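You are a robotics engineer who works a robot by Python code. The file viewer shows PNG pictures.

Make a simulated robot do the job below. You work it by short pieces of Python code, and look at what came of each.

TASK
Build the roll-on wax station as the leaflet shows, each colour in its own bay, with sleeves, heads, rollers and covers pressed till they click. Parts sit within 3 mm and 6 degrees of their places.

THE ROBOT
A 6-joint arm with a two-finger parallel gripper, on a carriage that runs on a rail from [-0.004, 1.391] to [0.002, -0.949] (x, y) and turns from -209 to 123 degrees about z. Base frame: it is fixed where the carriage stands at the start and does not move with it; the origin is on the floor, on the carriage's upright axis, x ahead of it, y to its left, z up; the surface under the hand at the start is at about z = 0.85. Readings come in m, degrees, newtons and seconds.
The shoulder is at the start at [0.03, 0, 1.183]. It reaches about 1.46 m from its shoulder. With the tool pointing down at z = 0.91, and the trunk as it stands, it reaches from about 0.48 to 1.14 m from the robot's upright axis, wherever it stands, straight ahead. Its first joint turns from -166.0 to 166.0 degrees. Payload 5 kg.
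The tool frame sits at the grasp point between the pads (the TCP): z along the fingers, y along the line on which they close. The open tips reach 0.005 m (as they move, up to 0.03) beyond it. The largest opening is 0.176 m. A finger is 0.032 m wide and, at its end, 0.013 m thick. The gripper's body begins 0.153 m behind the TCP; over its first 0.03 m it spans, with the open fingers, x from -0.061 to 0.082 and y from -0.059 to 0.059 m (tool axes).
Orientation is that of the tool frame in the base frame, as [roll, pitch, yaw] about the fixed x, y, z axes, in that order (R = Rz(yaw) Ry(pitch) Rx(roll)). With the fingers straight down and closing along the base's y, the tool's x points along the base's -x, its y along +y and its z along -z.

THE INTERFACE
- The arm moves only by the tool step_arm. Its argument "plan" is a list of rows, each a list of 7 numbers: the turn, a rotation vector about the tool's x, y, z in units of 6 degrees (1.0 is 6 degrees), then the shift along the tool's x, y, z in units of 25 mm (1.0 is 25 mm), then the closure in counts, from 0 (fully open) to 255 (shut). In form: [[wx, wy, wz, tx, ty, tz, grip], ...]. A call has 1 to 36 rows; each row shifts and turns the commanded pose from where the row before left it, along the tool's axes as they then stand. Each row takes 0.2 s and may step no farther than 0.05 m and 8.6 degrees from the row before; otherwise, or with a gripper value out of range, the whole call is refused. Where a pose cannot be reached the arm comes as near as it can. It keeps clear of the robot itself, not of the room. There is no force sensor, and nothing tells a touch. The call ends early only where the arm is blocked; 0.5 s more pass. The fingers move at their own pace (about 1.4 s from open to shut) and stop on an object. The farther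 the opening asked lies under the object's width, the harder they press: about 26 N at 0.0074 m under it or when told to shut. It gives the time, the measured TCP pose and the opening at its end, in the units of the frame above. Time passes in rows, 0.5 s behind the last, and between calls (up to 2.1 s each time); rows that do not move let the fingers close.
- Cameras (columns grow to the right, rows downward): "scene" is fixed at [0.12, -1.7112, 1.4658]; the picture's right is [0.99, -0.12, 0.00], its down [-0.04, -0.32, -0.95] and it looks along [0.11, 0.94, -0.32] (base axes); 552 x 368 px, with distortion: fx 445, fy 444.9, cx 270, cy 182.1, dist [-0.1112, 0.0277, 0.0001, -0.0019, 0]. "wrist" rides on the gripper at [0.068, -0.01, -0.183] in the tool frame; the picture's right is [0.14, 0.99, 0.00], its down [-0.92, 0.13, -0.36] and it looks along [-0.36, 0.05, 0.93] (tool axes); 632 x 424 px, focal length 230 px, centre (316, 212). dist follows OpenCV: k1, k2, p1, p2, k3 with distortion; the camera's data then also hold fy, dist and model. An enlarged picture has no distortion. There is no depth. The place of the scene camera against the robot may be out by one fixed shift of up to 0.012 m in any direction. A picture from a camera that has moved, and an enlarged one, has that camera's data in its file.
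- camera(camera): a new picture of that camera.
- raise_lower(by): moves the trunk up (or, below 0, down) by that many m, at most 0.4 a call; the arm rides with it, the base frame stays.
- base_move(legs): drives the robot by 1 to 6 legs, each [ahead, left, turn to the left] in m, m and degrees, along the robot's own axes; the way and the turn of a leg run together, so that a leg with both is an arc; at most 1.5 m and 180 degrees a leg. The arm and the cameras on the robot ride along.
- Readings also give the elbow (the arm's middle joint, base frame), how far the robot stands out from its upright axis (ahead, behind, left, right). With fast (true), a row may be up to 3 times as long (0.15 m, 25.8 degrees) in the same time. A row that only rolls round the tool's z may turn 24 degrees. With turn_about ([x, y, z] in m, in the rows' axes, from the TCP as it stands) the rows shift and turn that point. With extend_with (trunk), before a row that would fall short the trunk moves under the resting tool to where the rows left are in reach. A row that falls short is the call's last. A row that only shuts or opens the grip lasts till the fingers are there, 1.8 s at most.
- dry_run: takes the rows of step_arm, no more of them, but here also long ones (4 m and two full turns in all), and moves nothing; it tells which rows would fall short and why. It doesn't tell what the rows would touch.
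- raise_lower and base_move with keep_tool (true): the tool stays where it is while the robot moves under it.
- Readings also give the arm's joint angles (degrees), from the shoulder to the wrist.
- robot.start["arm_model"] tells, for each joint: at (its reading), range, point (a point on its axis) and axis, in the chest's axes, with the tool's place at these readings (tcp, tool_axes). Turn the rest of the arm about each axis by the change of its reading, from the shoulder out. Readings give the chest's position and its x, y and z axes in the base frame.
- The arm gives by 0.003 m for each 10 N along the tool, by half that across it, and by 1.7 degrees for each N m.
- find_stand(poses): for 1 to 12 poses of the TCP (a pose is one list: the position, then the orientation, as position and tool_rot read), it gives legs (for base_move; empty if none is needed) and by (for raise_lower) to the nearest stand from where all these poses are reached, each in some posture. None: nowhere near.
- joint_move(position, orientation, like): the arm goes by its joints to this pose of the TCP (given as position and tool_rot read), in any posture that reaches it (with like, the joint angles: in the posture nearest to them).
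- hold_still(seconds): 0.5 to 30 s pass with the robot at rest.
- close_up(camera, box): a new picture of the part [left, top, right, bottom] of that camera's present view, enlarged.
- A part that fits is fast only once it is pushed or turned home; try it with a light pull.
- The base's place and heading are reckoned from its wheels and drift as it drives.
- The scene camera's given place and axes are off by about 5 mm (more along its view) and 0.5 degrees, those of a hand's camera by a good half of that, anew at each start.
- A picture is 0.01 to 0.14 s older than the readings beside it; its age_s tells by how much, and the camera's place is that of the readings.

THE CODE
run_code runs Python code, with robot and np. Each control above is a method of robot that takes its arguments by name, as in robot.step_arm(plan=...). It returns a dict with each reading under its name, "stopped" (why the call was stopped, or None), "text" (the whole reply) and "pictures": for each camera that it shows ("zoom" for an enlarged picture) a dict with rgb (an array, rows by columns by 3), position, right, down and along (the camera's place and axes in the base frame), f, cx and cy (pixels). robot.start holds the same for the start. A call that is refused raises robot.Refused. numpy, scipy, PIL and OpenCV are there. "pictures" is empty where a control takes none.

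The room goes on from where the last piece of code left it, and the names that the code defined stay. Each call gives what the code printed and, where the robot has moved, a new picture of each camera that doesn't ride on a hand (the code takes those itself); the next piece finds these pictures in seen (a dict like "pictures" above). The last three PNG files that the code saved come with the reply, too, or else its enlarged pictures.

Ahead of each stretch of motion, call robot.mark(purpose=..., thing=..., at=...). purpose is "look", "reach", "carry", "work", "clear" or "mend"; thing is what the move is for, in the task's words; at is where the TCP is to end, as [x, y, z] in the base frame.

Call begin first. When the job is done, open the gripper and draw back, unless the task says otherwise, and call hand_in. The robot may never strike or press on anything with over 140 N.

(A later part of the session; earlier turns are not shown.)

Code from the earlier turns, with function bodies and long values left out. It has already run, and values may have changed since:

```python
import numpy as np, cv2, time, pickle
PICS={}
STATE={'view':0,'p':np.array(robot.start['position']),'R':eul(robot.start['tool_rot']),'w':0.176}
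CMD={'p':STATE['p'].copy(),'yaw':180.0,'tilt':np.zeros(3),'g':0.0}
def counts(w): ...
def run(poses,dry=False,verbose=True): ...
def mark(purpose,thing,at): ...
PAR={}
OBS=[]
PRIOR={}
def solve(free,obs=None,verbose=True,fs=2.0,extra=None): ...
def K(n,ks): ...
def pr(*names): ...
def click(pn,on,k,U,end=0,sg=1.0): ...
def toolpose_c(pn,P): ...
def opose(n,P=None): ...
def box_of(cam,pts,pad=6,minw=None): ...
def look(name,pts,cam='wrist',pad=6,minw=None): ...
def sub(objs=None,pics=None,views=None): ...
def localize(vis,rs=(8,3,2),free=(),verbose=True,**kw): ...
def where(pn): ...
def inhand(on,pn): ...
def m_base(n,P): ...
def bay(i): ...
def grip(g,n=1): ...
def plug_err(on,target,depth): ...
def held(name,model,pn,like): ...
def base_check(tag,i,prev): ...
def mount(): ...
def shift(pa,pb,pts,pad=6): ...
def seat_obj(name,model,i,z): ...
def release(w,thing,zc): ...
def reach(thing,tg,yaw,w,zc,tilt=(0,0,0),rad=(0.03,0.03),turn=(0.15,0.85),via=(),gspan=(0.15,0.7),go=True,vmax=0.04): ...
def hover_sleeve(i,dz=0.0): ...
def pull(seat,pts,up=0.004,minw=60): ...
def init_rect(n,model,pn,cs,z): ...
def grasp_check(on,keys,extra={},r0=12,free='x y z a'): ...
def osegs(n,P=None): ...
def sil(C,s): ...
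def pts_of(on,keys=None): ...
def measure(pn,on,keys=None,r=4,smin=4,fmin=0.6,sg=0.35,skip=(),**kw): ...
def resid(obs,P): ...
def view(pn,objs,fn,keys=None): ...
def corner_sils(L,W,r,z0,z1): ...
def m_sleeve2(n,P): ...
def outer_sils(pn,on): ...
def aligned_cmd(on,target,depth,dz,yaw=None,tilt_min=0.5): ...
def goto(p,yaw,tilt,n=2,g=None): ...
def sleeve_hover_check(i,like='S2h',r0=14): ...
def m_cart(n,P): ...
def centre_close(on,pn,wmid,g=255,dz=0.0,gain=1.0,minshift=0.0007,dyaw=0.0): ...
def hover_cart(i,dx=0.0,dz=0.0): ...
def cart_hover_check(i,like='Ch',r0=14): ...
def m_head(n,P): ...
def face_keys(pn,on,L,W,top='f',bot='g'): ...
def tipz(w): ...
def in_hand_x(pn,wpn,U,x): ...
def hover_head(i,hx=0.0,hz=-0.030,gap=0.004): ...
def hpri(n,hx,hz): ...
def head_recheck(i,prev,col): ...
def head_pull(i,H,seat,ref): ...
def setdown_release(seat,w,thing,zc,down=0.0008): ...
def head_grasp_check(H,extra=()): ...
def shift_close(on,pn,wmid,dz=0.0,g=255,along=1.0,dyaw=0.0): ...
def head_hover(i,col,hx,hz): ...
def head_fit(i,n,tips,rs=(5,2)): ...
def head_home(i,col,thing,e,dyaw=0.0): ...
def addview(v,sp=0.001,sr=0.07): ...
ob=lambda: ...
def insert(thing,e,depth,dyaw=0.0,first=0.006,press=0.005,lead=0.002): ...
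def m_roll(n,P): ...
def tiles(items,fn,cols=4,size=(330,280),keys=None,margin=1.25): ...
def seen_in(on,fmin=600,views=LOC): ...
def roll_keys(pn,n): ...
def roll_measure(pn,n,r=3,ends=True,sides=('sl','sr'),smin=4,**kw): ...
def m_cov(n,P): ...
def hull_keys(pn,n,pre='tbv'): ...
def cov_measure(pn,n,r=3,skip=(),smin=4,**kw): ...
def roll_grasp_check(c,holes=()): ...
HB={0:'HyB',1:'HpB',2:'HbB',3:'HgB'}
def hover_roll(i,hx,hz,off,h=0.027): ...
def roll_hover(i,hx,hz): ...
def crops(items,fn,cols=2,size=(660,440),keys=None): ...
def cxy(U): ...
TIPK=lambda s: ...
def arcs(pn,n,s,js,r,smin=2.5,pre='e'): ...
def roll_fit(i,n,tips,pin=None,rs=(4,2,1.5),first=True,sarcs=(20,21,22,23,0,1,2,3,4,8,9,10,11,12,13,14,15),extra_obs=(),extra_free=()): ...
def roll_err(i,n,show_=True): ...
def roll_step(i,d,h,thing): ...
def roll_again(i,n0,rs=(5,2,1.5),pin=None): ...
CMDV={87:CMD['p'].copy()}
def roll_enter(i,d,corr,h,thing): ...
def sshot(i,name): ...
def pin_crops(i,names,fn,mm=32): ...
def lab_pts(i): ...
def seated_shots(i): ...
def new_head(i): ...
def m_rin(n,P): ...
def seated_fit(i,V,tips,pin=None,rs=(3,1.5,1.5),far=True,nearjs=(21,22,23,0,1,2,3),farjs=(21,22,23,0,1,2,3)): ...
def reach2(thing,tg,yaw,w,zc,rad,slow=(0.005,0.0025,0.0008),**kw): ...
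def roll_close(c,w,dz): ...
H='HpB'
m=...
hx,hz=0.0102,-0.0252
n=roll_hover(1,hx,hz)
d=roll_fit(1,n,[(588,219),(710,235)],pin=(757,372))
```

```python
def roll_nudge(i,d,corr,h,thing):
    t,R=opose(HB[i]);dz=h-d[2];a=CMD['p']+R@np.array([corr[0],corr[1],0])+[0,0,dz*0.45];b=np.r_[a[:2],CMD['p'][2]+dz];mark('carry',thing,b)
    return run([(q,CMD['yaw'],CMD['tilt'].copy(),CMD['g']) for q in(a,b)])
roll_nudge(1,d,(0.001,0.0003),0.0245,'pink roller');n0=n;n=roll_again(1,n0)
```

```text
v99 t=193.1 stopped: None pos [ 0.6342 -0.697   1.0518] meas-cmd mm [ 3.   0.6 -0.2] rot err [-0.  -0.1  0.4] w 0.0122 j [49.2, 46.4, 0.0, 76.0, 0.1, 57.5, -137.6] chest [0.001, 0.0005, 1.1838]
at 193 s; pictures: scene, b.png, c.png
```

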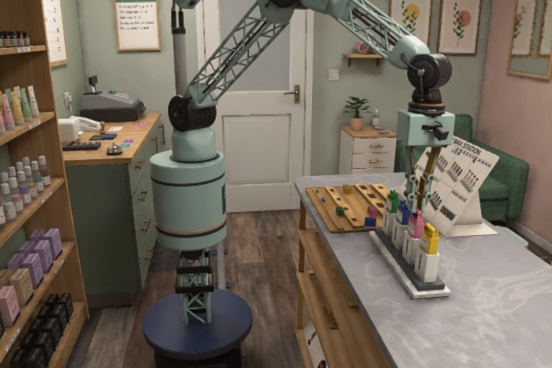

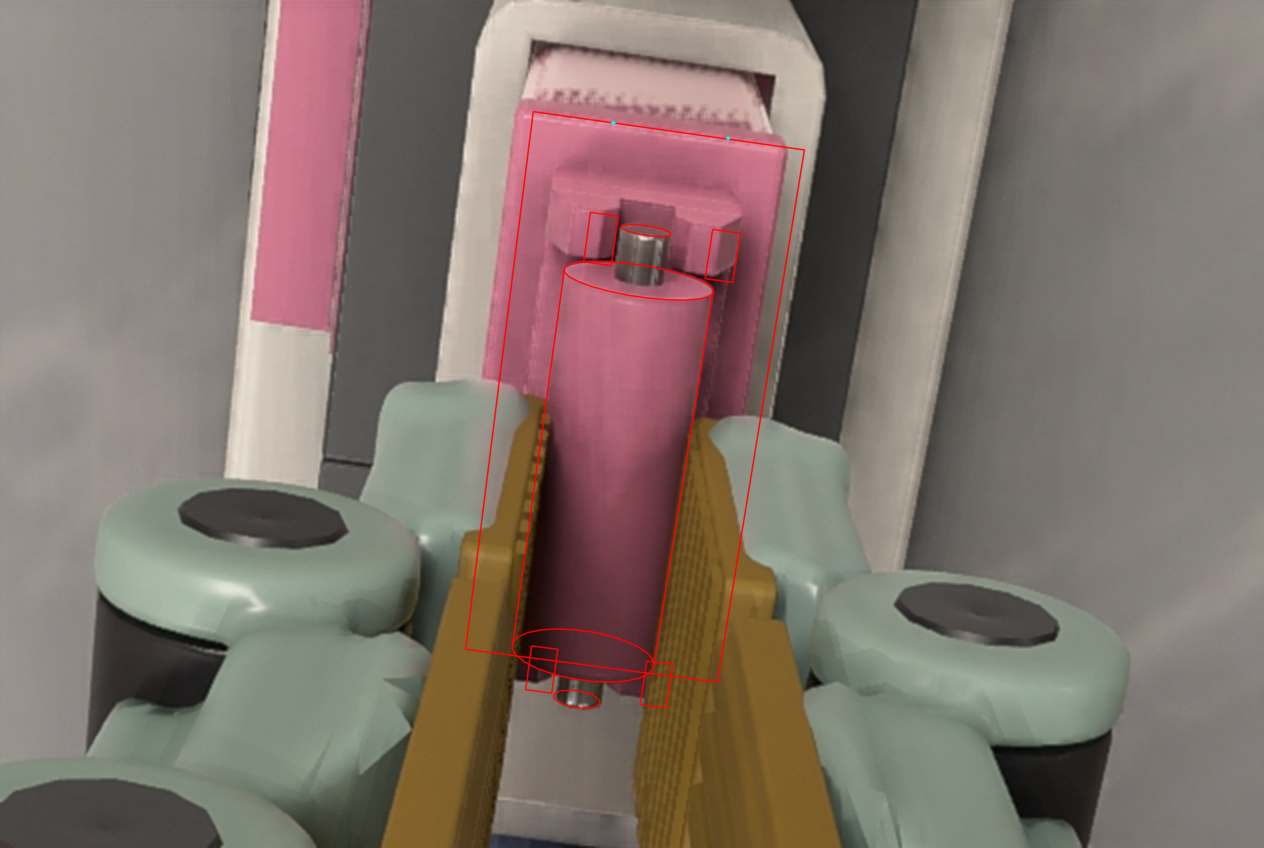

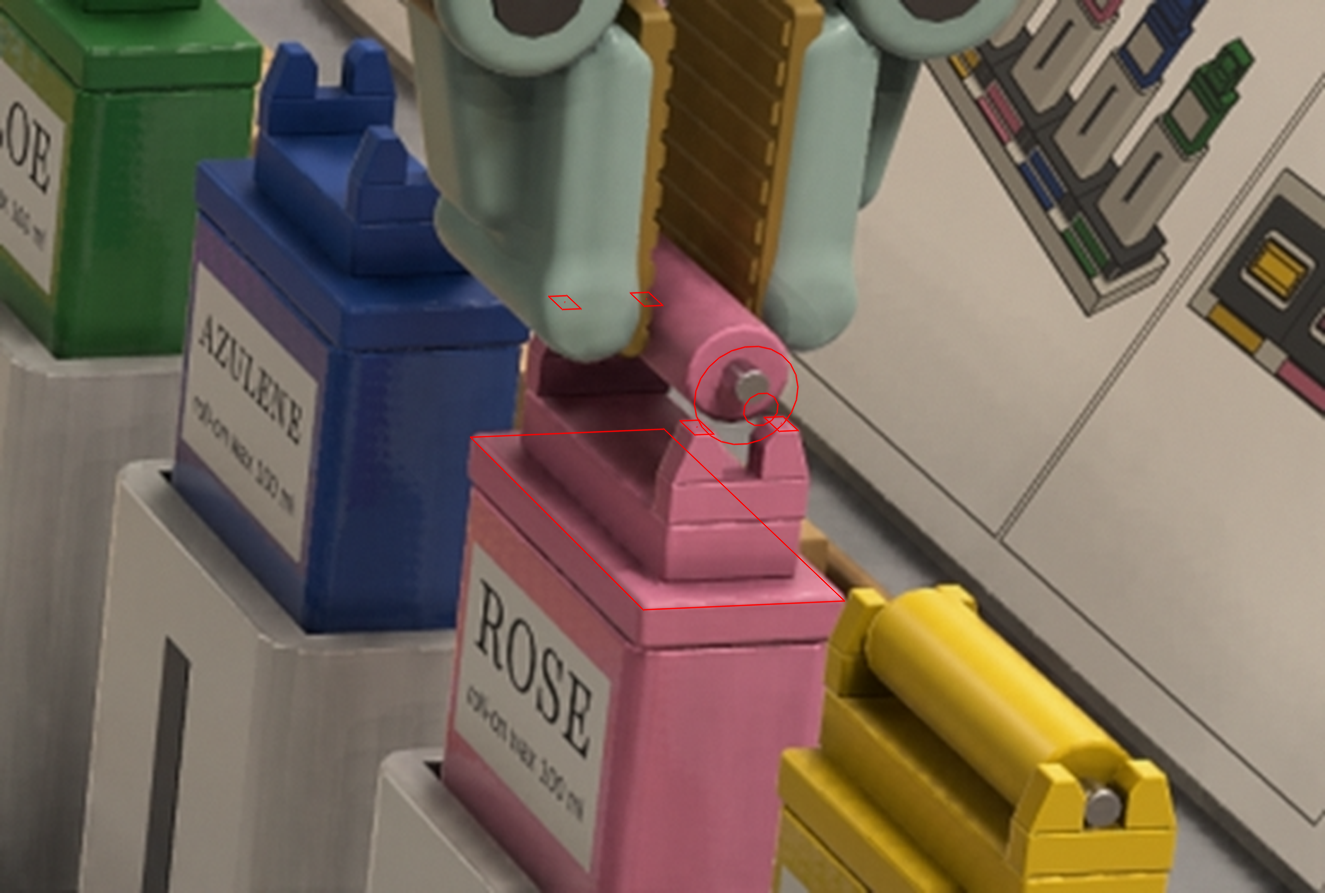

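```python
def clear_view(V):
    OBS[:]=[o for o in OBS if PICS[o['p']].view!=V]
    for k in K('v%d'%V,'0 1 2 3 4 5'): PAR[k]=0.0
clear_view(99);d=roll_fit(1,n,[(583,230),(705,246)],pin=(752,385))
```

```text
n 73 median px 0.3 rms 0.62 bad [('w99c', 'SB1', 'b-l', [-2.2, -0.1]), ('w98a', 'HpB', 't-+n', [-1.5, -0.2])]
['t-+o', 't-+e', 't-+n', 't--o', 't--e', 't--n', 'g-l', 'f-l', 'g-l', 'v-l'] 23 14
Rp99 x=10.45(0.05) y=0.15(0.05) z=-25.11(0.16) a=-0.33(0.17) tx=0.00 ty=0.15(0.21)
HpB x=633.19(0.04) y=-709.35(0.03) z=1002.74(0.04) a=88.58(0.09) tx=0.13(0.08) ty=-0.23(0.11)
w99 tool [ 633.5 -699.5 1052.4] minus cmd [ 2.3 -1.8  0.4] rot [-0.06 -0.18  0.39]
roller in head frame mm (along, across, up) [-0.53 -0.31 24.52] yaw -0.51 pitch -0.04
at 193 s; pictures: a.png
```

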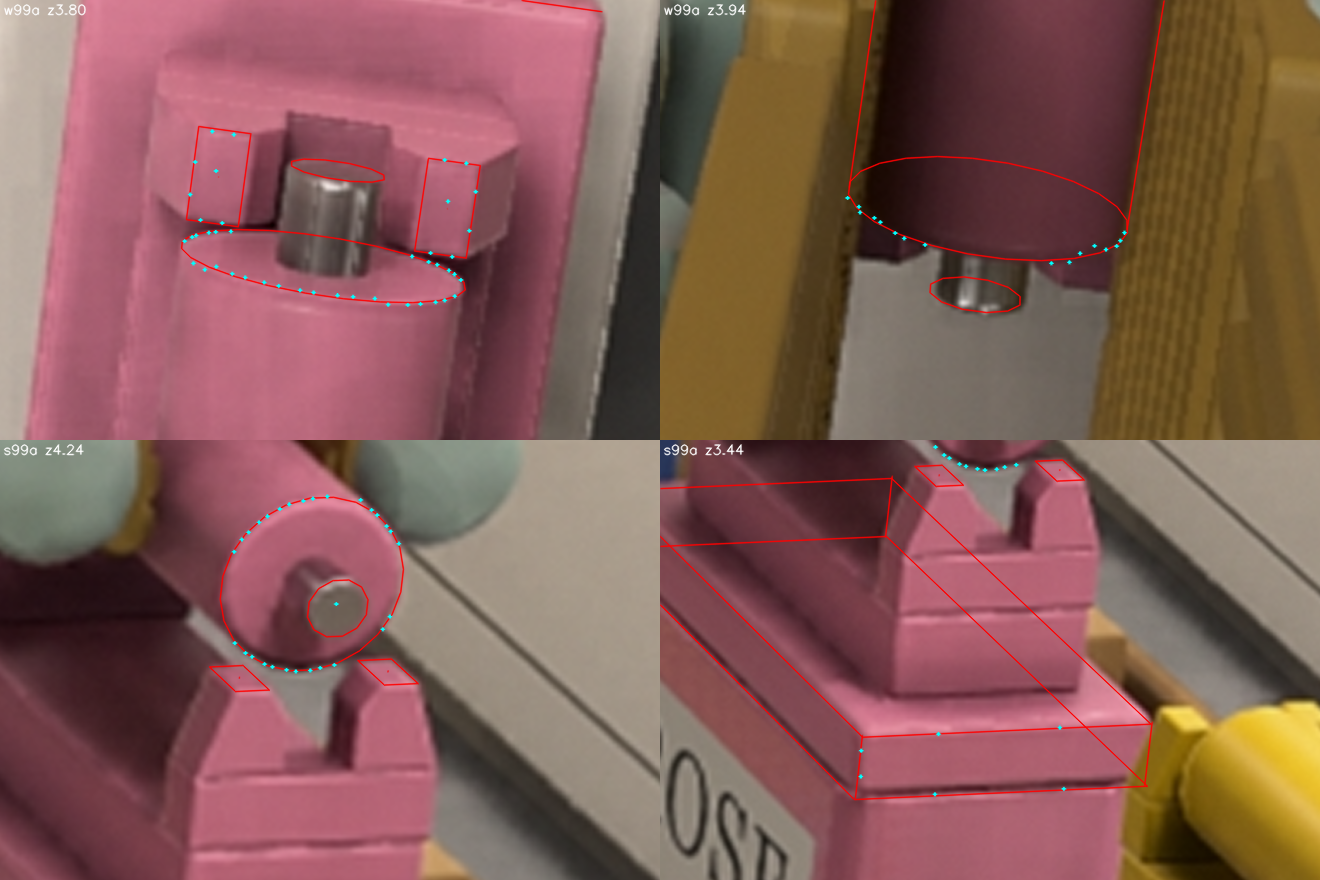

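```python
def roll_enter(i,d,corr,h,thing):
    t,R=opose(HB[i]);a=CMD['p']+R@np.array([corr[0],corr[1],min(0,0.0242-d[2])]);b=np.r_[a[:2],CMD['p'][2]+h-d[2]];mark('carry',thing,b)
    return run([(q,CMD['yaw'],CMD['tilt'].copy(),CMD['g']) for q in [a]+[a+(b-a)*x for x in(0.3,0.7,1)]])
roll_enter(1,d,(0.00045,0.0002),0.0213,'pink roller');n0=n;n=roll_again(1,n0)
```

```text
v100 t=194.1 stopped: None pos [ 0.6328 -0.698   1.046 ] meas-cmd mm [ 1.8 -0.8 -2.7] rot err [ 0.1 -0.1  0.4] w 0.0122 j [49.2, 46.6, 0.0, 76.1, 0.2, 57.3, -137.7] chest [0.001, 0.0006, 1.1838]
at 194 s; pictures: scene, b.png, c.png
```

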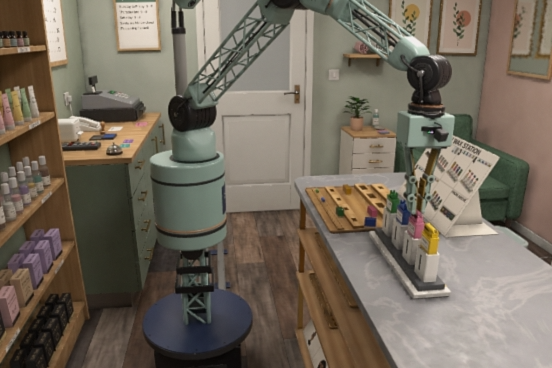

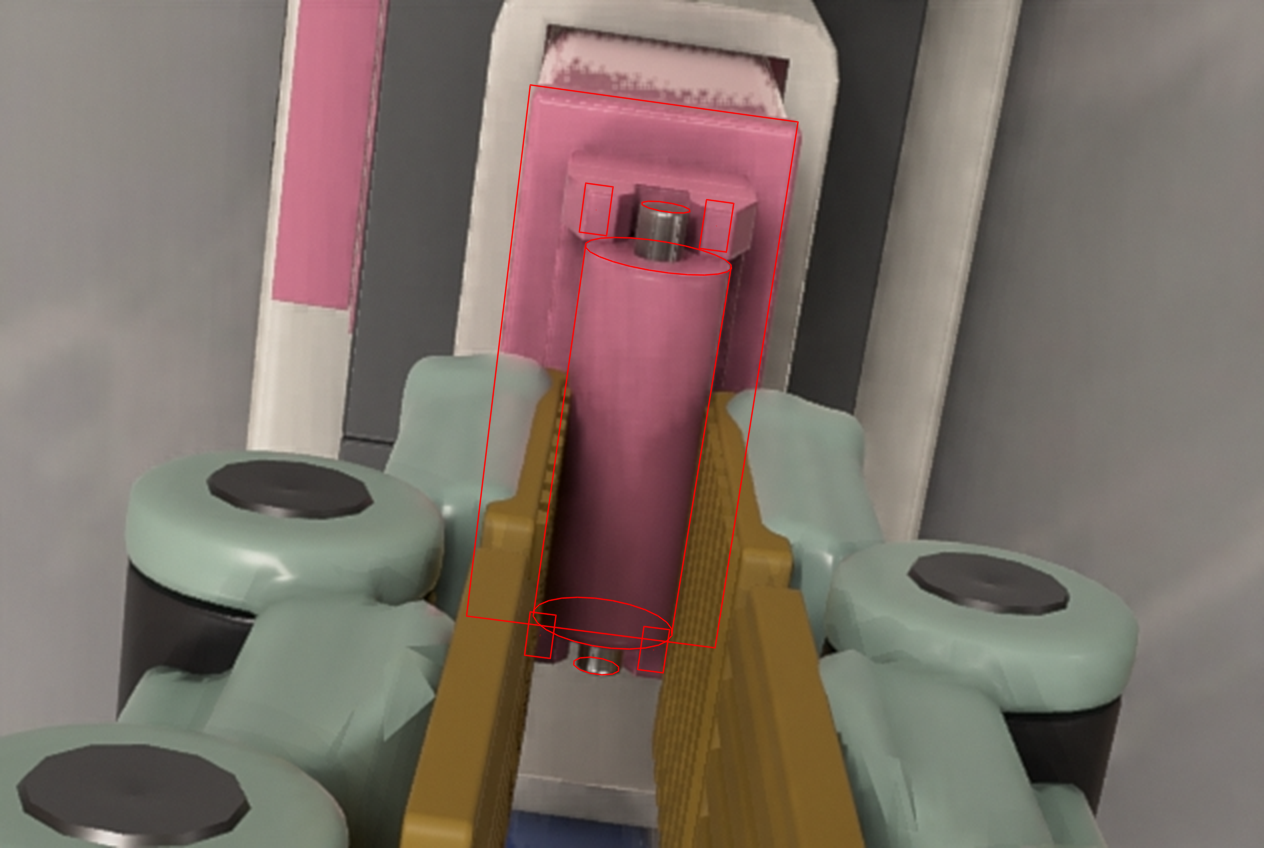

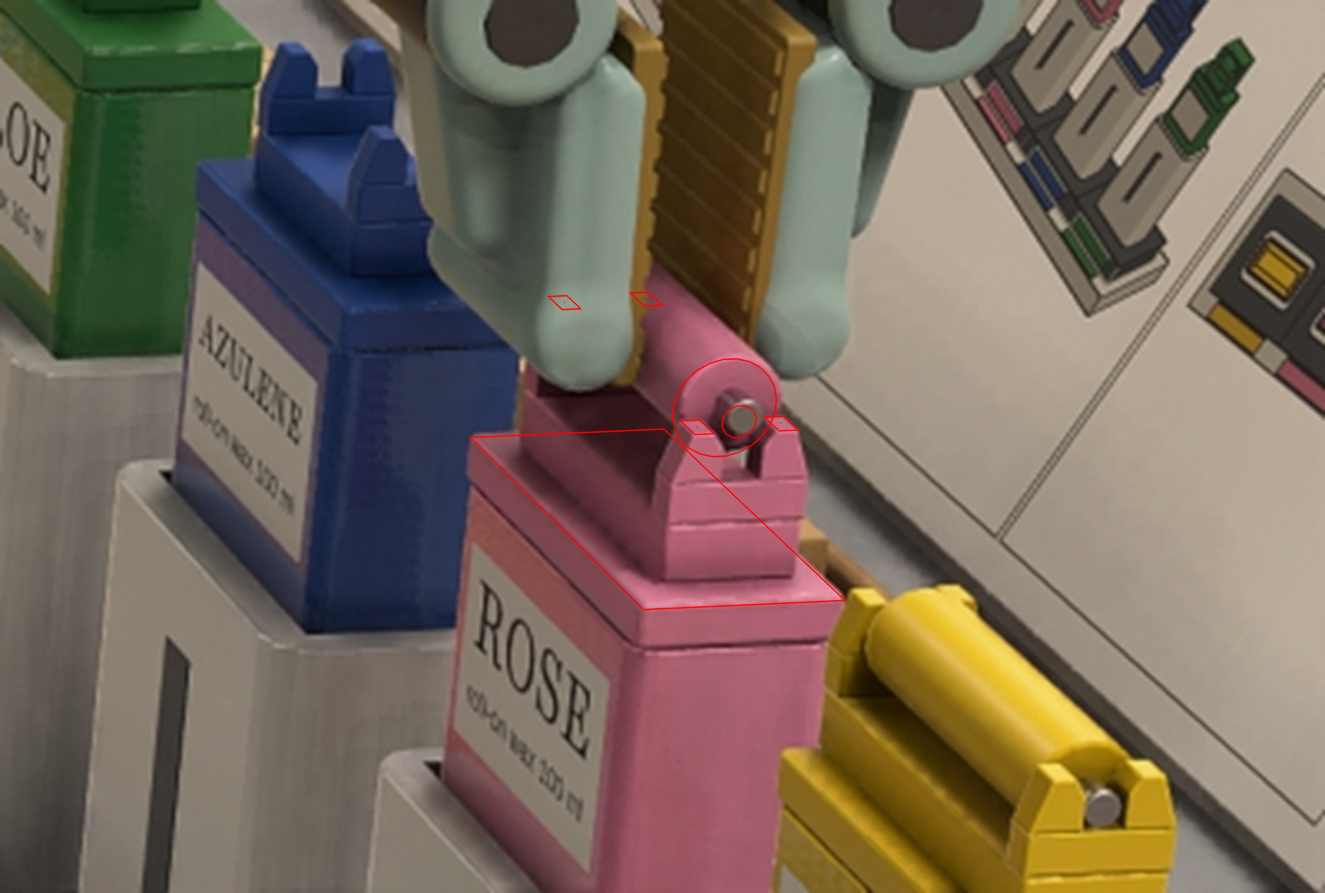

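```python
clear_view(100);d=roll_fit(1,n,[(599,213),(720,229)],pin=(742,415),sarcs=(19,20,21,22,23,0,1,2,3,4,5))
mark('clear','pink roller',CMD['p']);run(grip(counts(0.019)));V=seated_shots(1)
```

```text
n 81 median px 0.35 rms 0.7 bad [('w100c', 'SB1', 'b-l', [-3.0, -3.0]), ('w98a', 'HpB', 't-+n', [-1.5, -0.2])]
['t-+o', 't-+e', 't-+n', 't--o', 't--e', 't--n', 'g-l', 'f-l', 'g-l', 'v-l'] 22 10
Rp100 x=10.42(0.05) y=0.11(0.05) z=-25.10(0.16) a=-0.49(0.17) tx=0.00 ty=0.50(0.22)
HpB x=633.19(0.04) y=-709.33(0.02) z=1002.77(0.03) a=88.56(0.08) tx=0.19(0.07) ty=-0.21(0.10)
w100 tool [ 633.2 -699.4 1049. ] minus cmd [ 2.2 -2.2  0.2] rot [ 0.08 -0.14  0.31]
roller in head frame mm (along, across, up) [-0.37  0.06 21.08] yaw -0.75 pitch 0.39
v101 t=194.8 stopped: None pos [ 0.6328 -0.698   1.0461] meas-cmd mm [ 1.8 -0.8 -2.6] rot err [ 0.1 -0.1  0.4] w 0.0187 j [49.2, 46.6, 0.0, 76.1, 0.2, 57.3, -137.7] chest [0.0009, 0.0006, 1.1838]
at 195 s; pictures: scene, a.png, b.png, c.png
```

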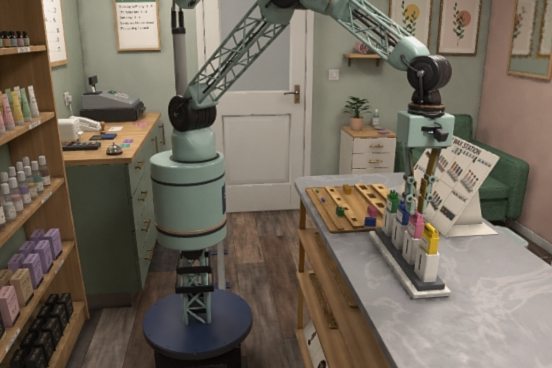

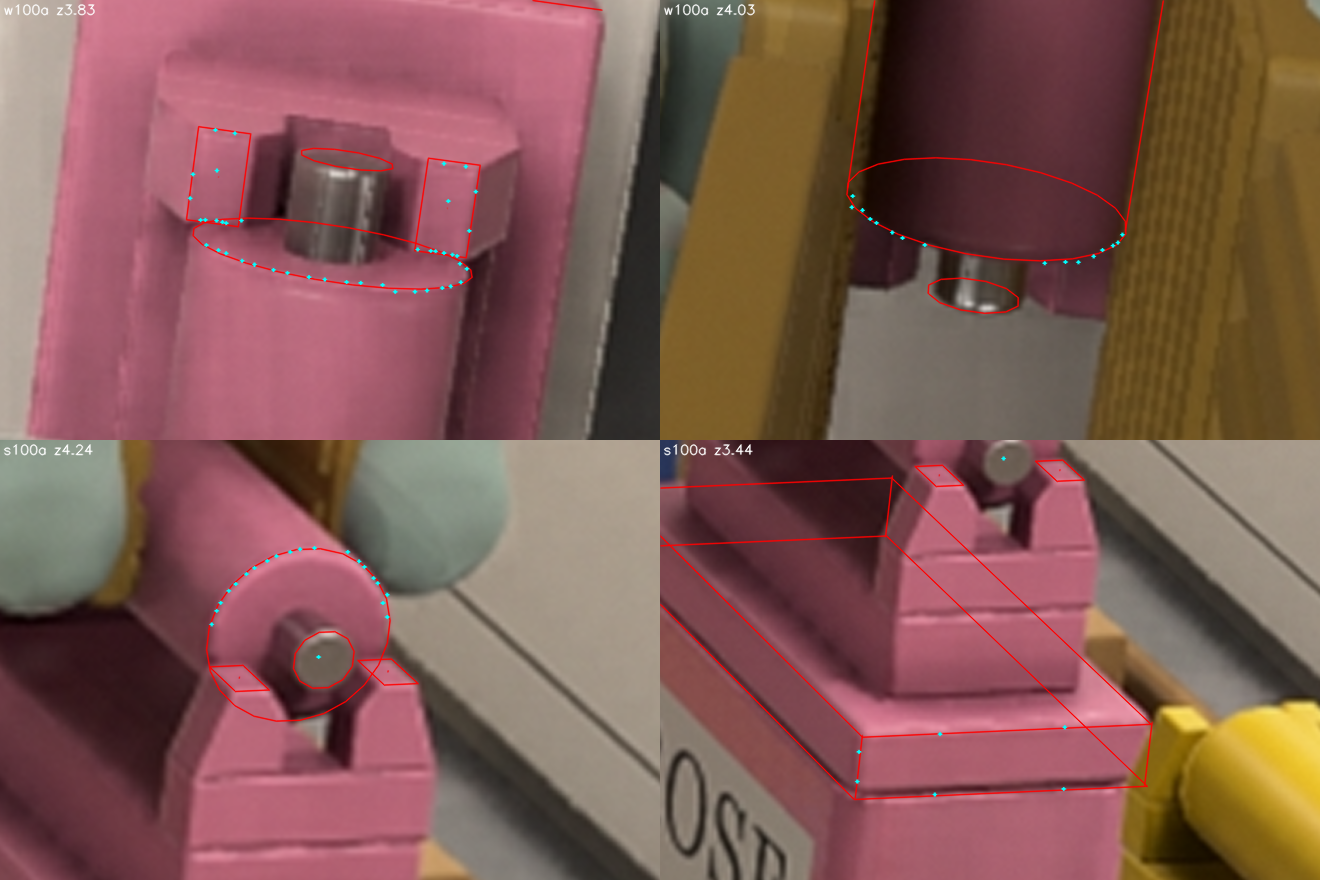

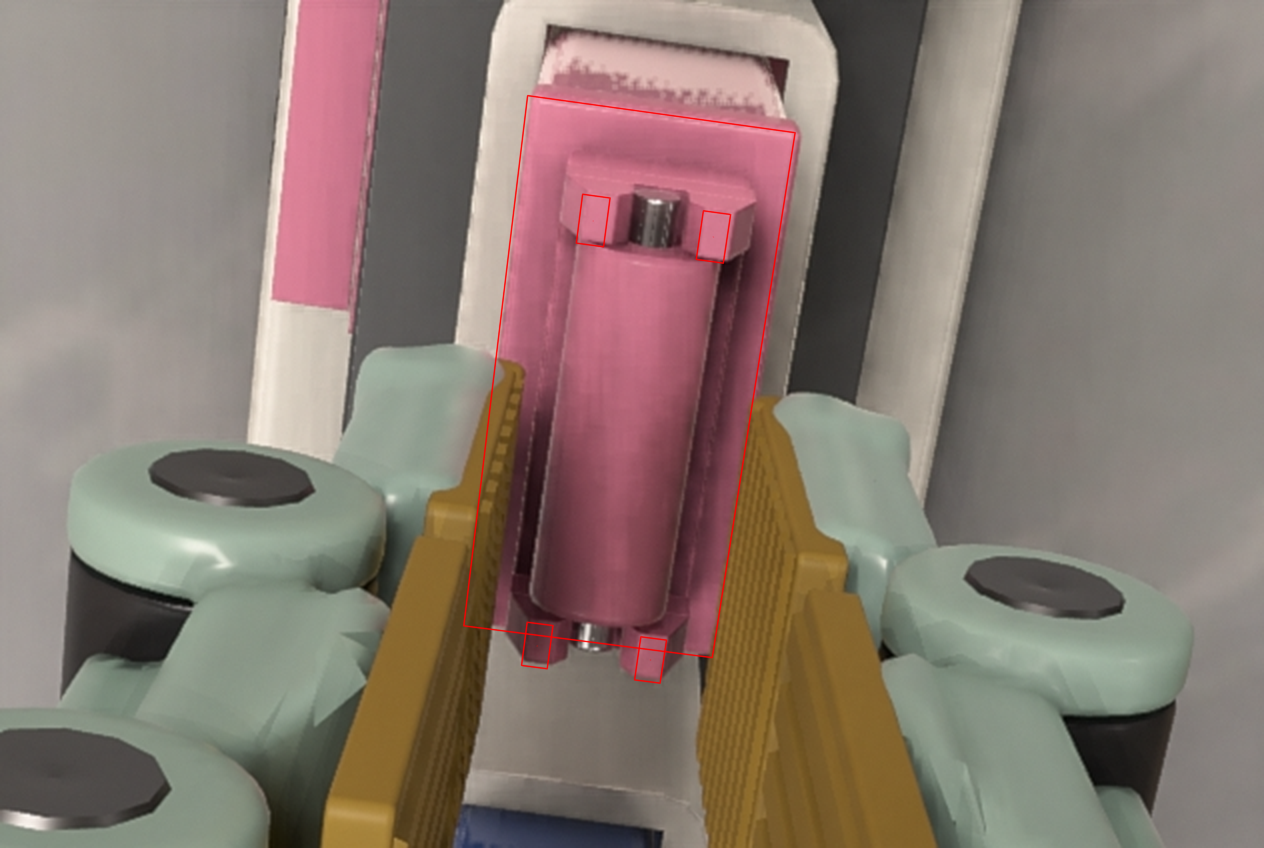

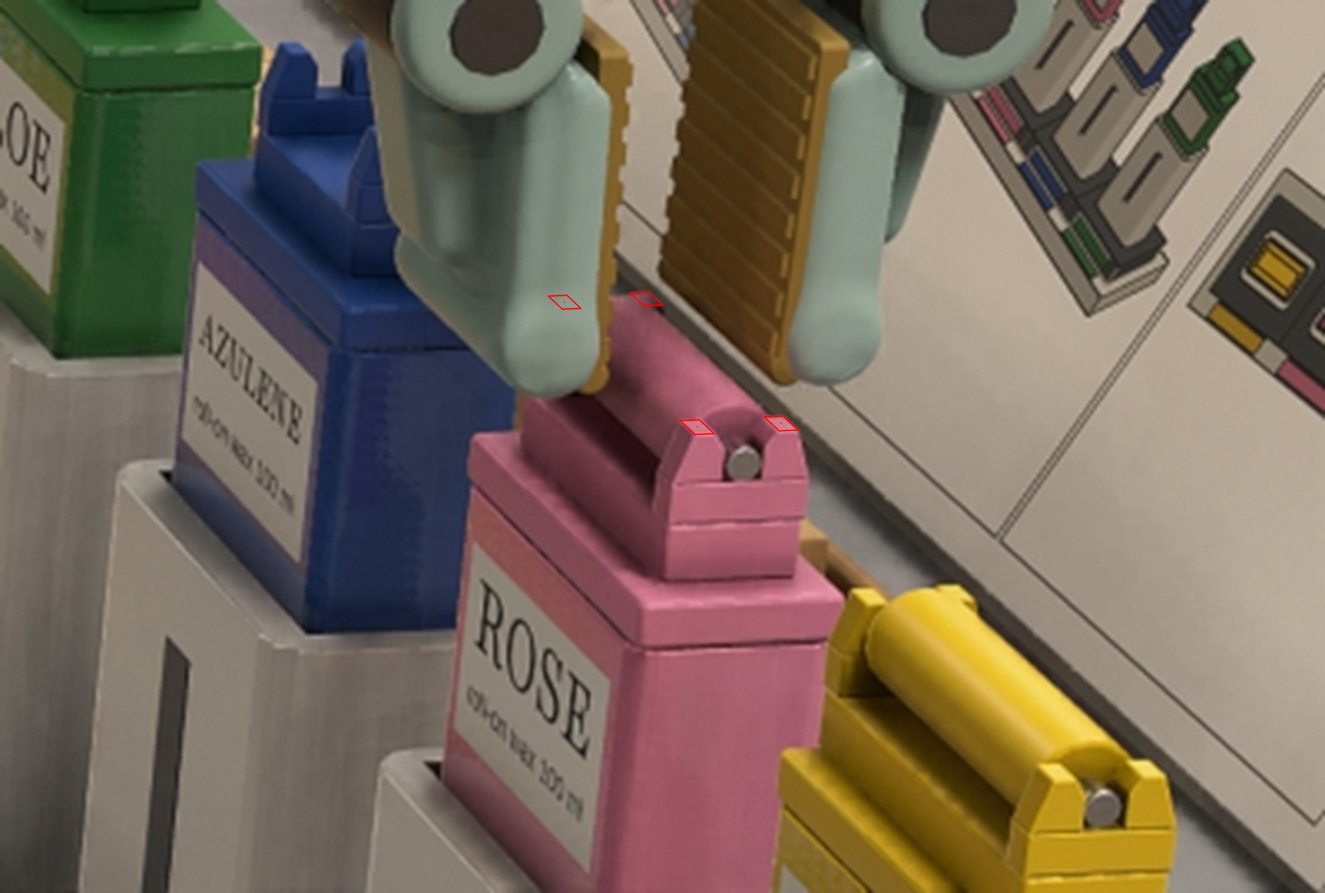

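```python
nS=seated_fit(1,101,[(597,214),(718,230),(541,640),(654,655)],pin=(742,463))
def tip_press(i,w,thing,over=0.009,lift=0.004):
    tt,_=toolpose_c(w,PAR);t,R=opose(HB[i]);zc=CMD['p'][2]+(t[2]+0.0212+tipz(0)-tt[2]);lat=R[:,1]*((t-tt)@R[:,1]);xy=(CMD['p']+lat)[:2]
    P=lambda z,g:(np.r_[xy,z],CMD['yaw'],CMD['tilt'].copy(),float(g));mark('work',thing,np.r_[xy,zc]);g0=CMD['g']
    pl=[P(zc+lift,g0),P(zc+lift+0.0005,g0),P(zc+lift+0.0005,255),P(zc+0.0015,255),P(zc-0.0015,255)]+[P(zc-x,255) for x in np.linspace(0.0015,over,4)[1:]]
    run(pl);return np.r_[xy,zc]
pc=tip_press(1,'w101','pink roller');V=STATE['view'];sshot(1,'s%da'%V);view('s%da'%V,[HB[1]],'c.png',['t'])
```

```text
15 17 roller in forks mm: along -0.36 across -0.21 up 15.15
HpB101 x=633.36(0.11) y=-709.56(0.13) z=1002.70(0.09) a=88.21(0.09) tx=-0.34(0.23) ty=-0.29(0.24)
v102 t=197.1 stopped: None pos [ 0.6329 -0.698   1.0463] meas-cmd mm [ 1.5 -0.8  3.7] rot err [-0.11 -0.3   0.5 ] w 0.0001 j [49.2, 46.6, 0.0, 76.2, 0.1, 57.0, -137.6] chest [0.0005, 0.0011, 1.184]
at 197 s; pictures: scene, a.png, c.png
```

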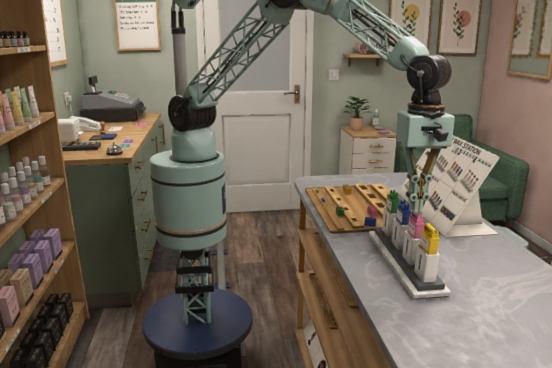

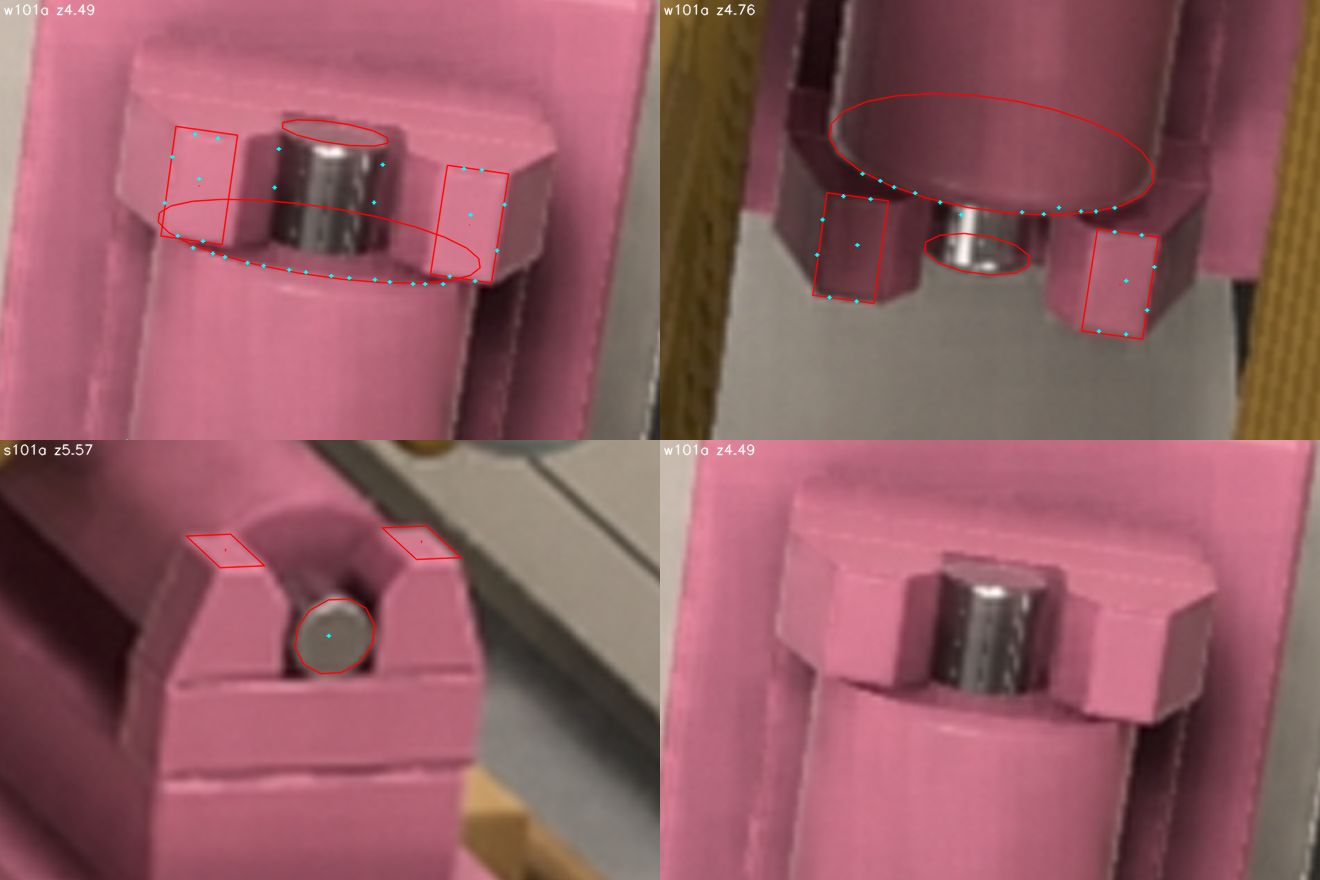

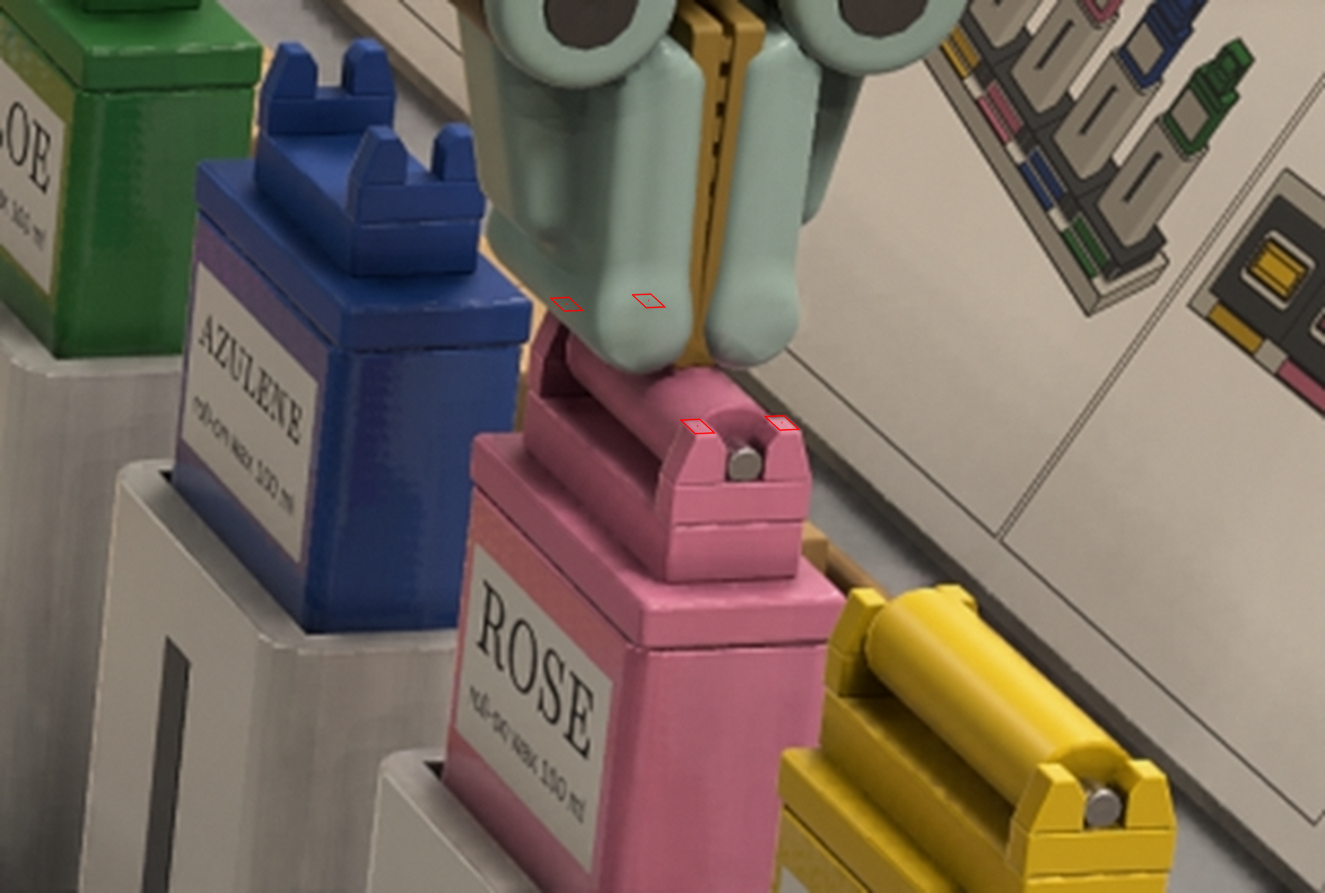

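```python
V=seated_shots(1);pin_crops(1,['s101a','s102a'],'a.png')
```

```text
at 197 s; pictures: b.png, c.png, a.png
```

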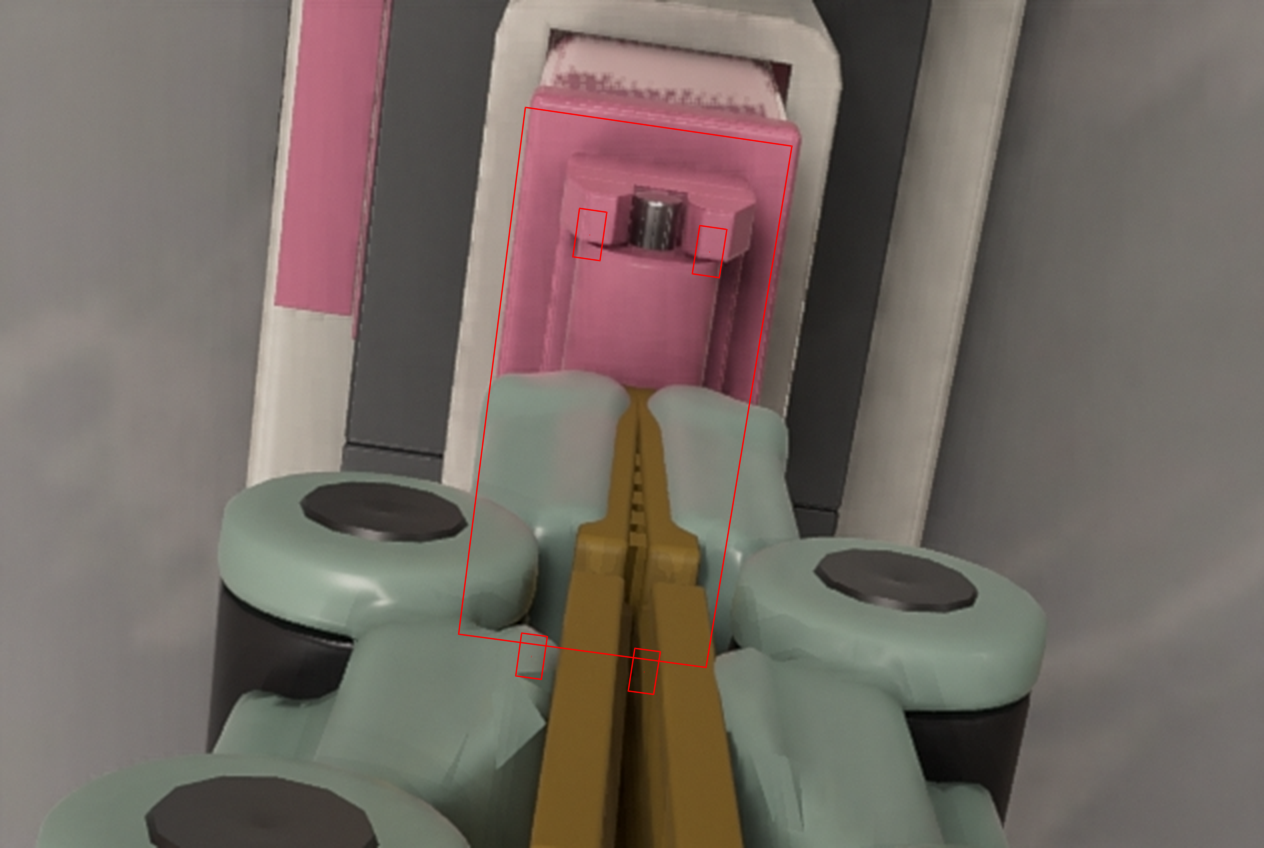

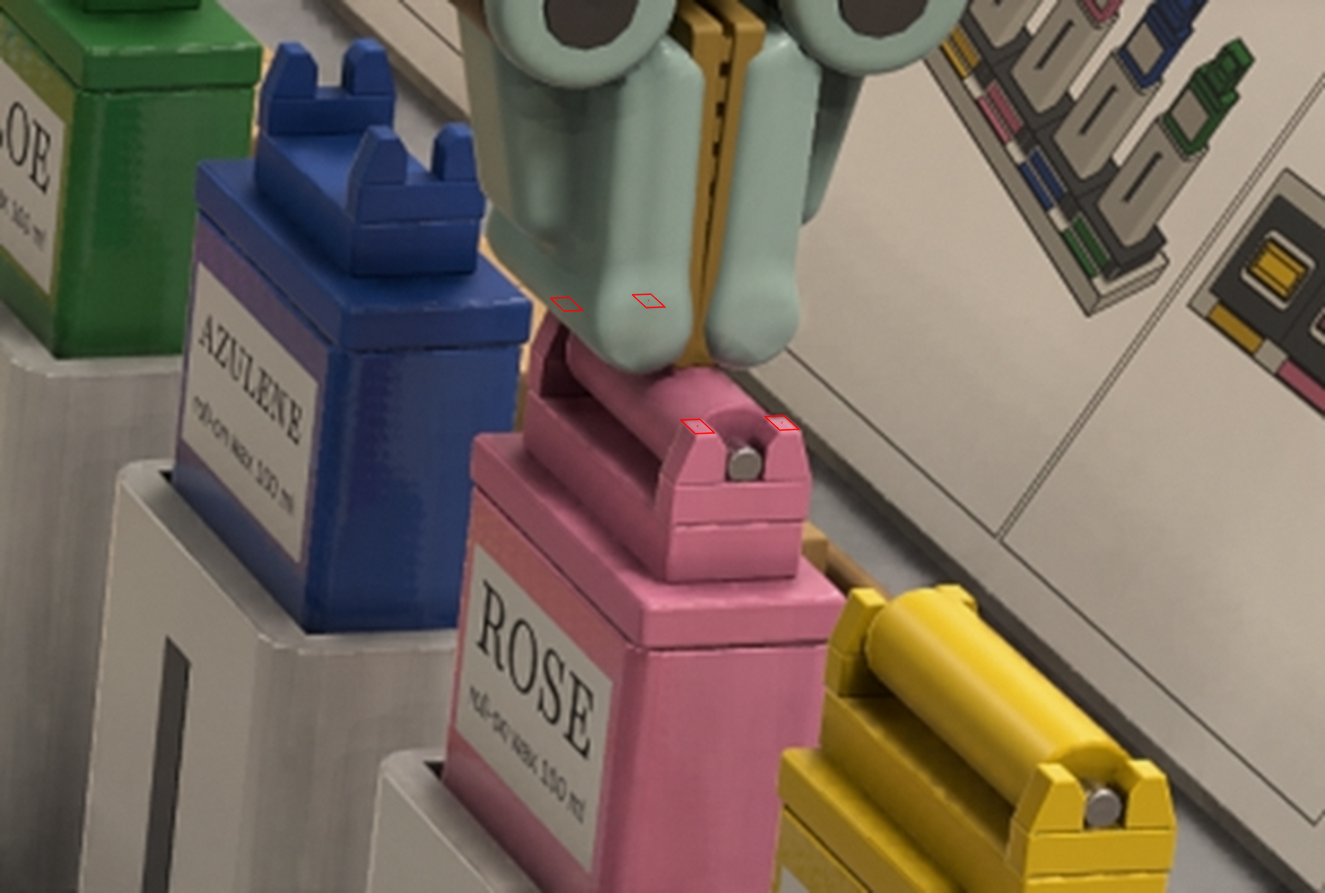

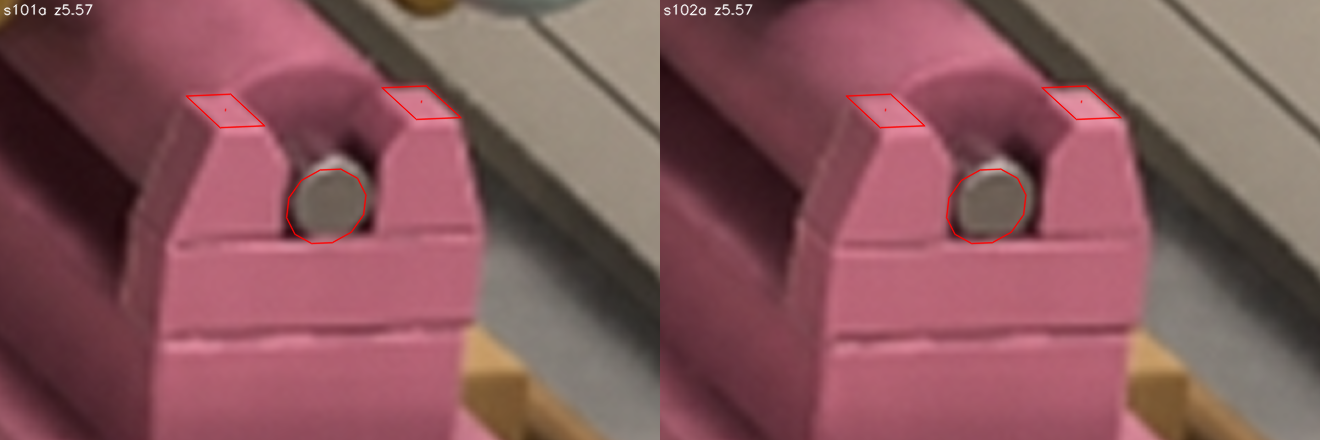

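```python
def tip_lift(pc,thing,w=0.021,h=0.006):
    mark('clear',thing,pc+[0,0,h]);P=lambda z,g:(pc+[0,0,z],CMD['yaw'],CMD['tilt'].copy(),float(g))
    return run([P(-0.002,255),P(0.003,255),P(h,255),P(h,counts(w))])
tip_lift(pc,'pink roller');V=seated_shots(1)
```

```text
v103 t=198.3 stopped: None pos [ 0.6348 -0.6995  1.0548] meas-cmd mm [ 3.4 -2.3 -2.8] rot err [-0.01 -0.3   0.5 ] w 0.0207 j [49.2, 46.2, 0.0, 75.9, 0.2, 57.8, -137.7] chest [0.0009, 0.0006, 1.1838]
at 198 s; pictures: scene, b.png, c.png
```

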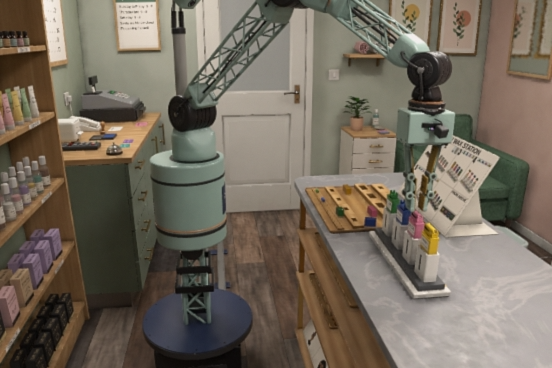

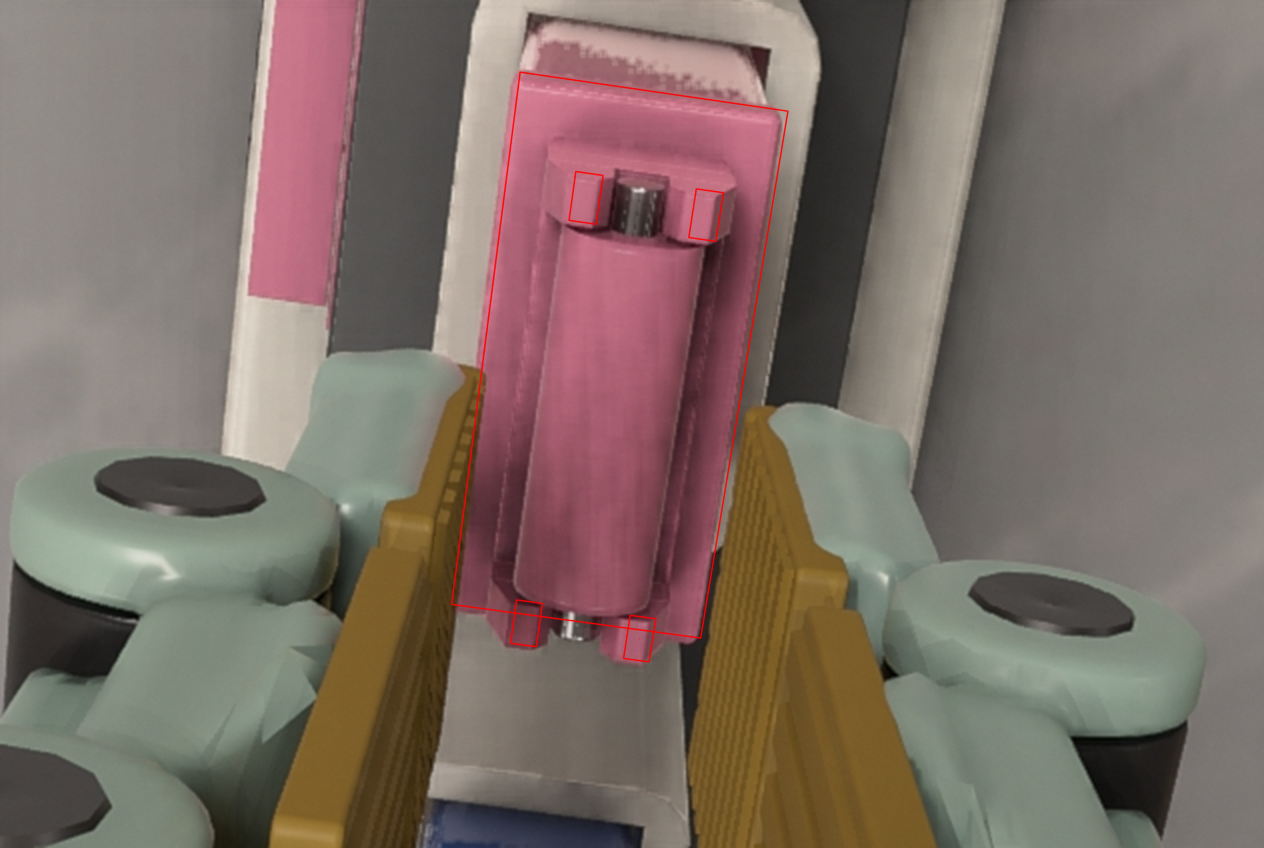

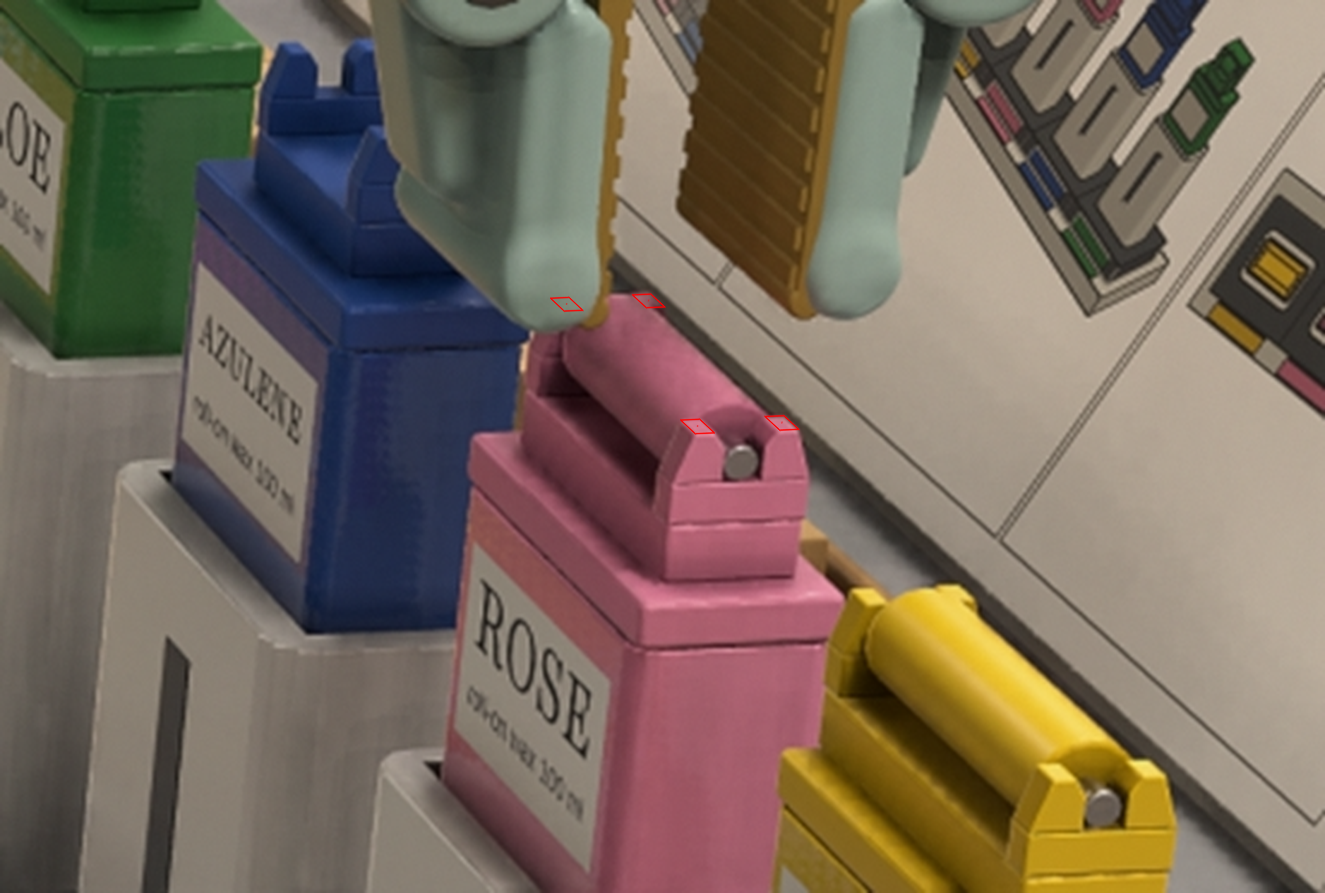

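```python
nS=seated_fit(1,103,[(580,200),(701,216),(522,624),(634,639)],pin=(740,461))
```

```text
16 17 roller in forks mm: along -0.16 across -0.10 up 15.43
HpB103 x=633.75(0.09) y=-708.68(0.08) z=1002.44(0.08) a=88.37(0.09) tx=0.05(0.12) ty=-0.19(0.25)
at 198 s; pictures: a.png
```

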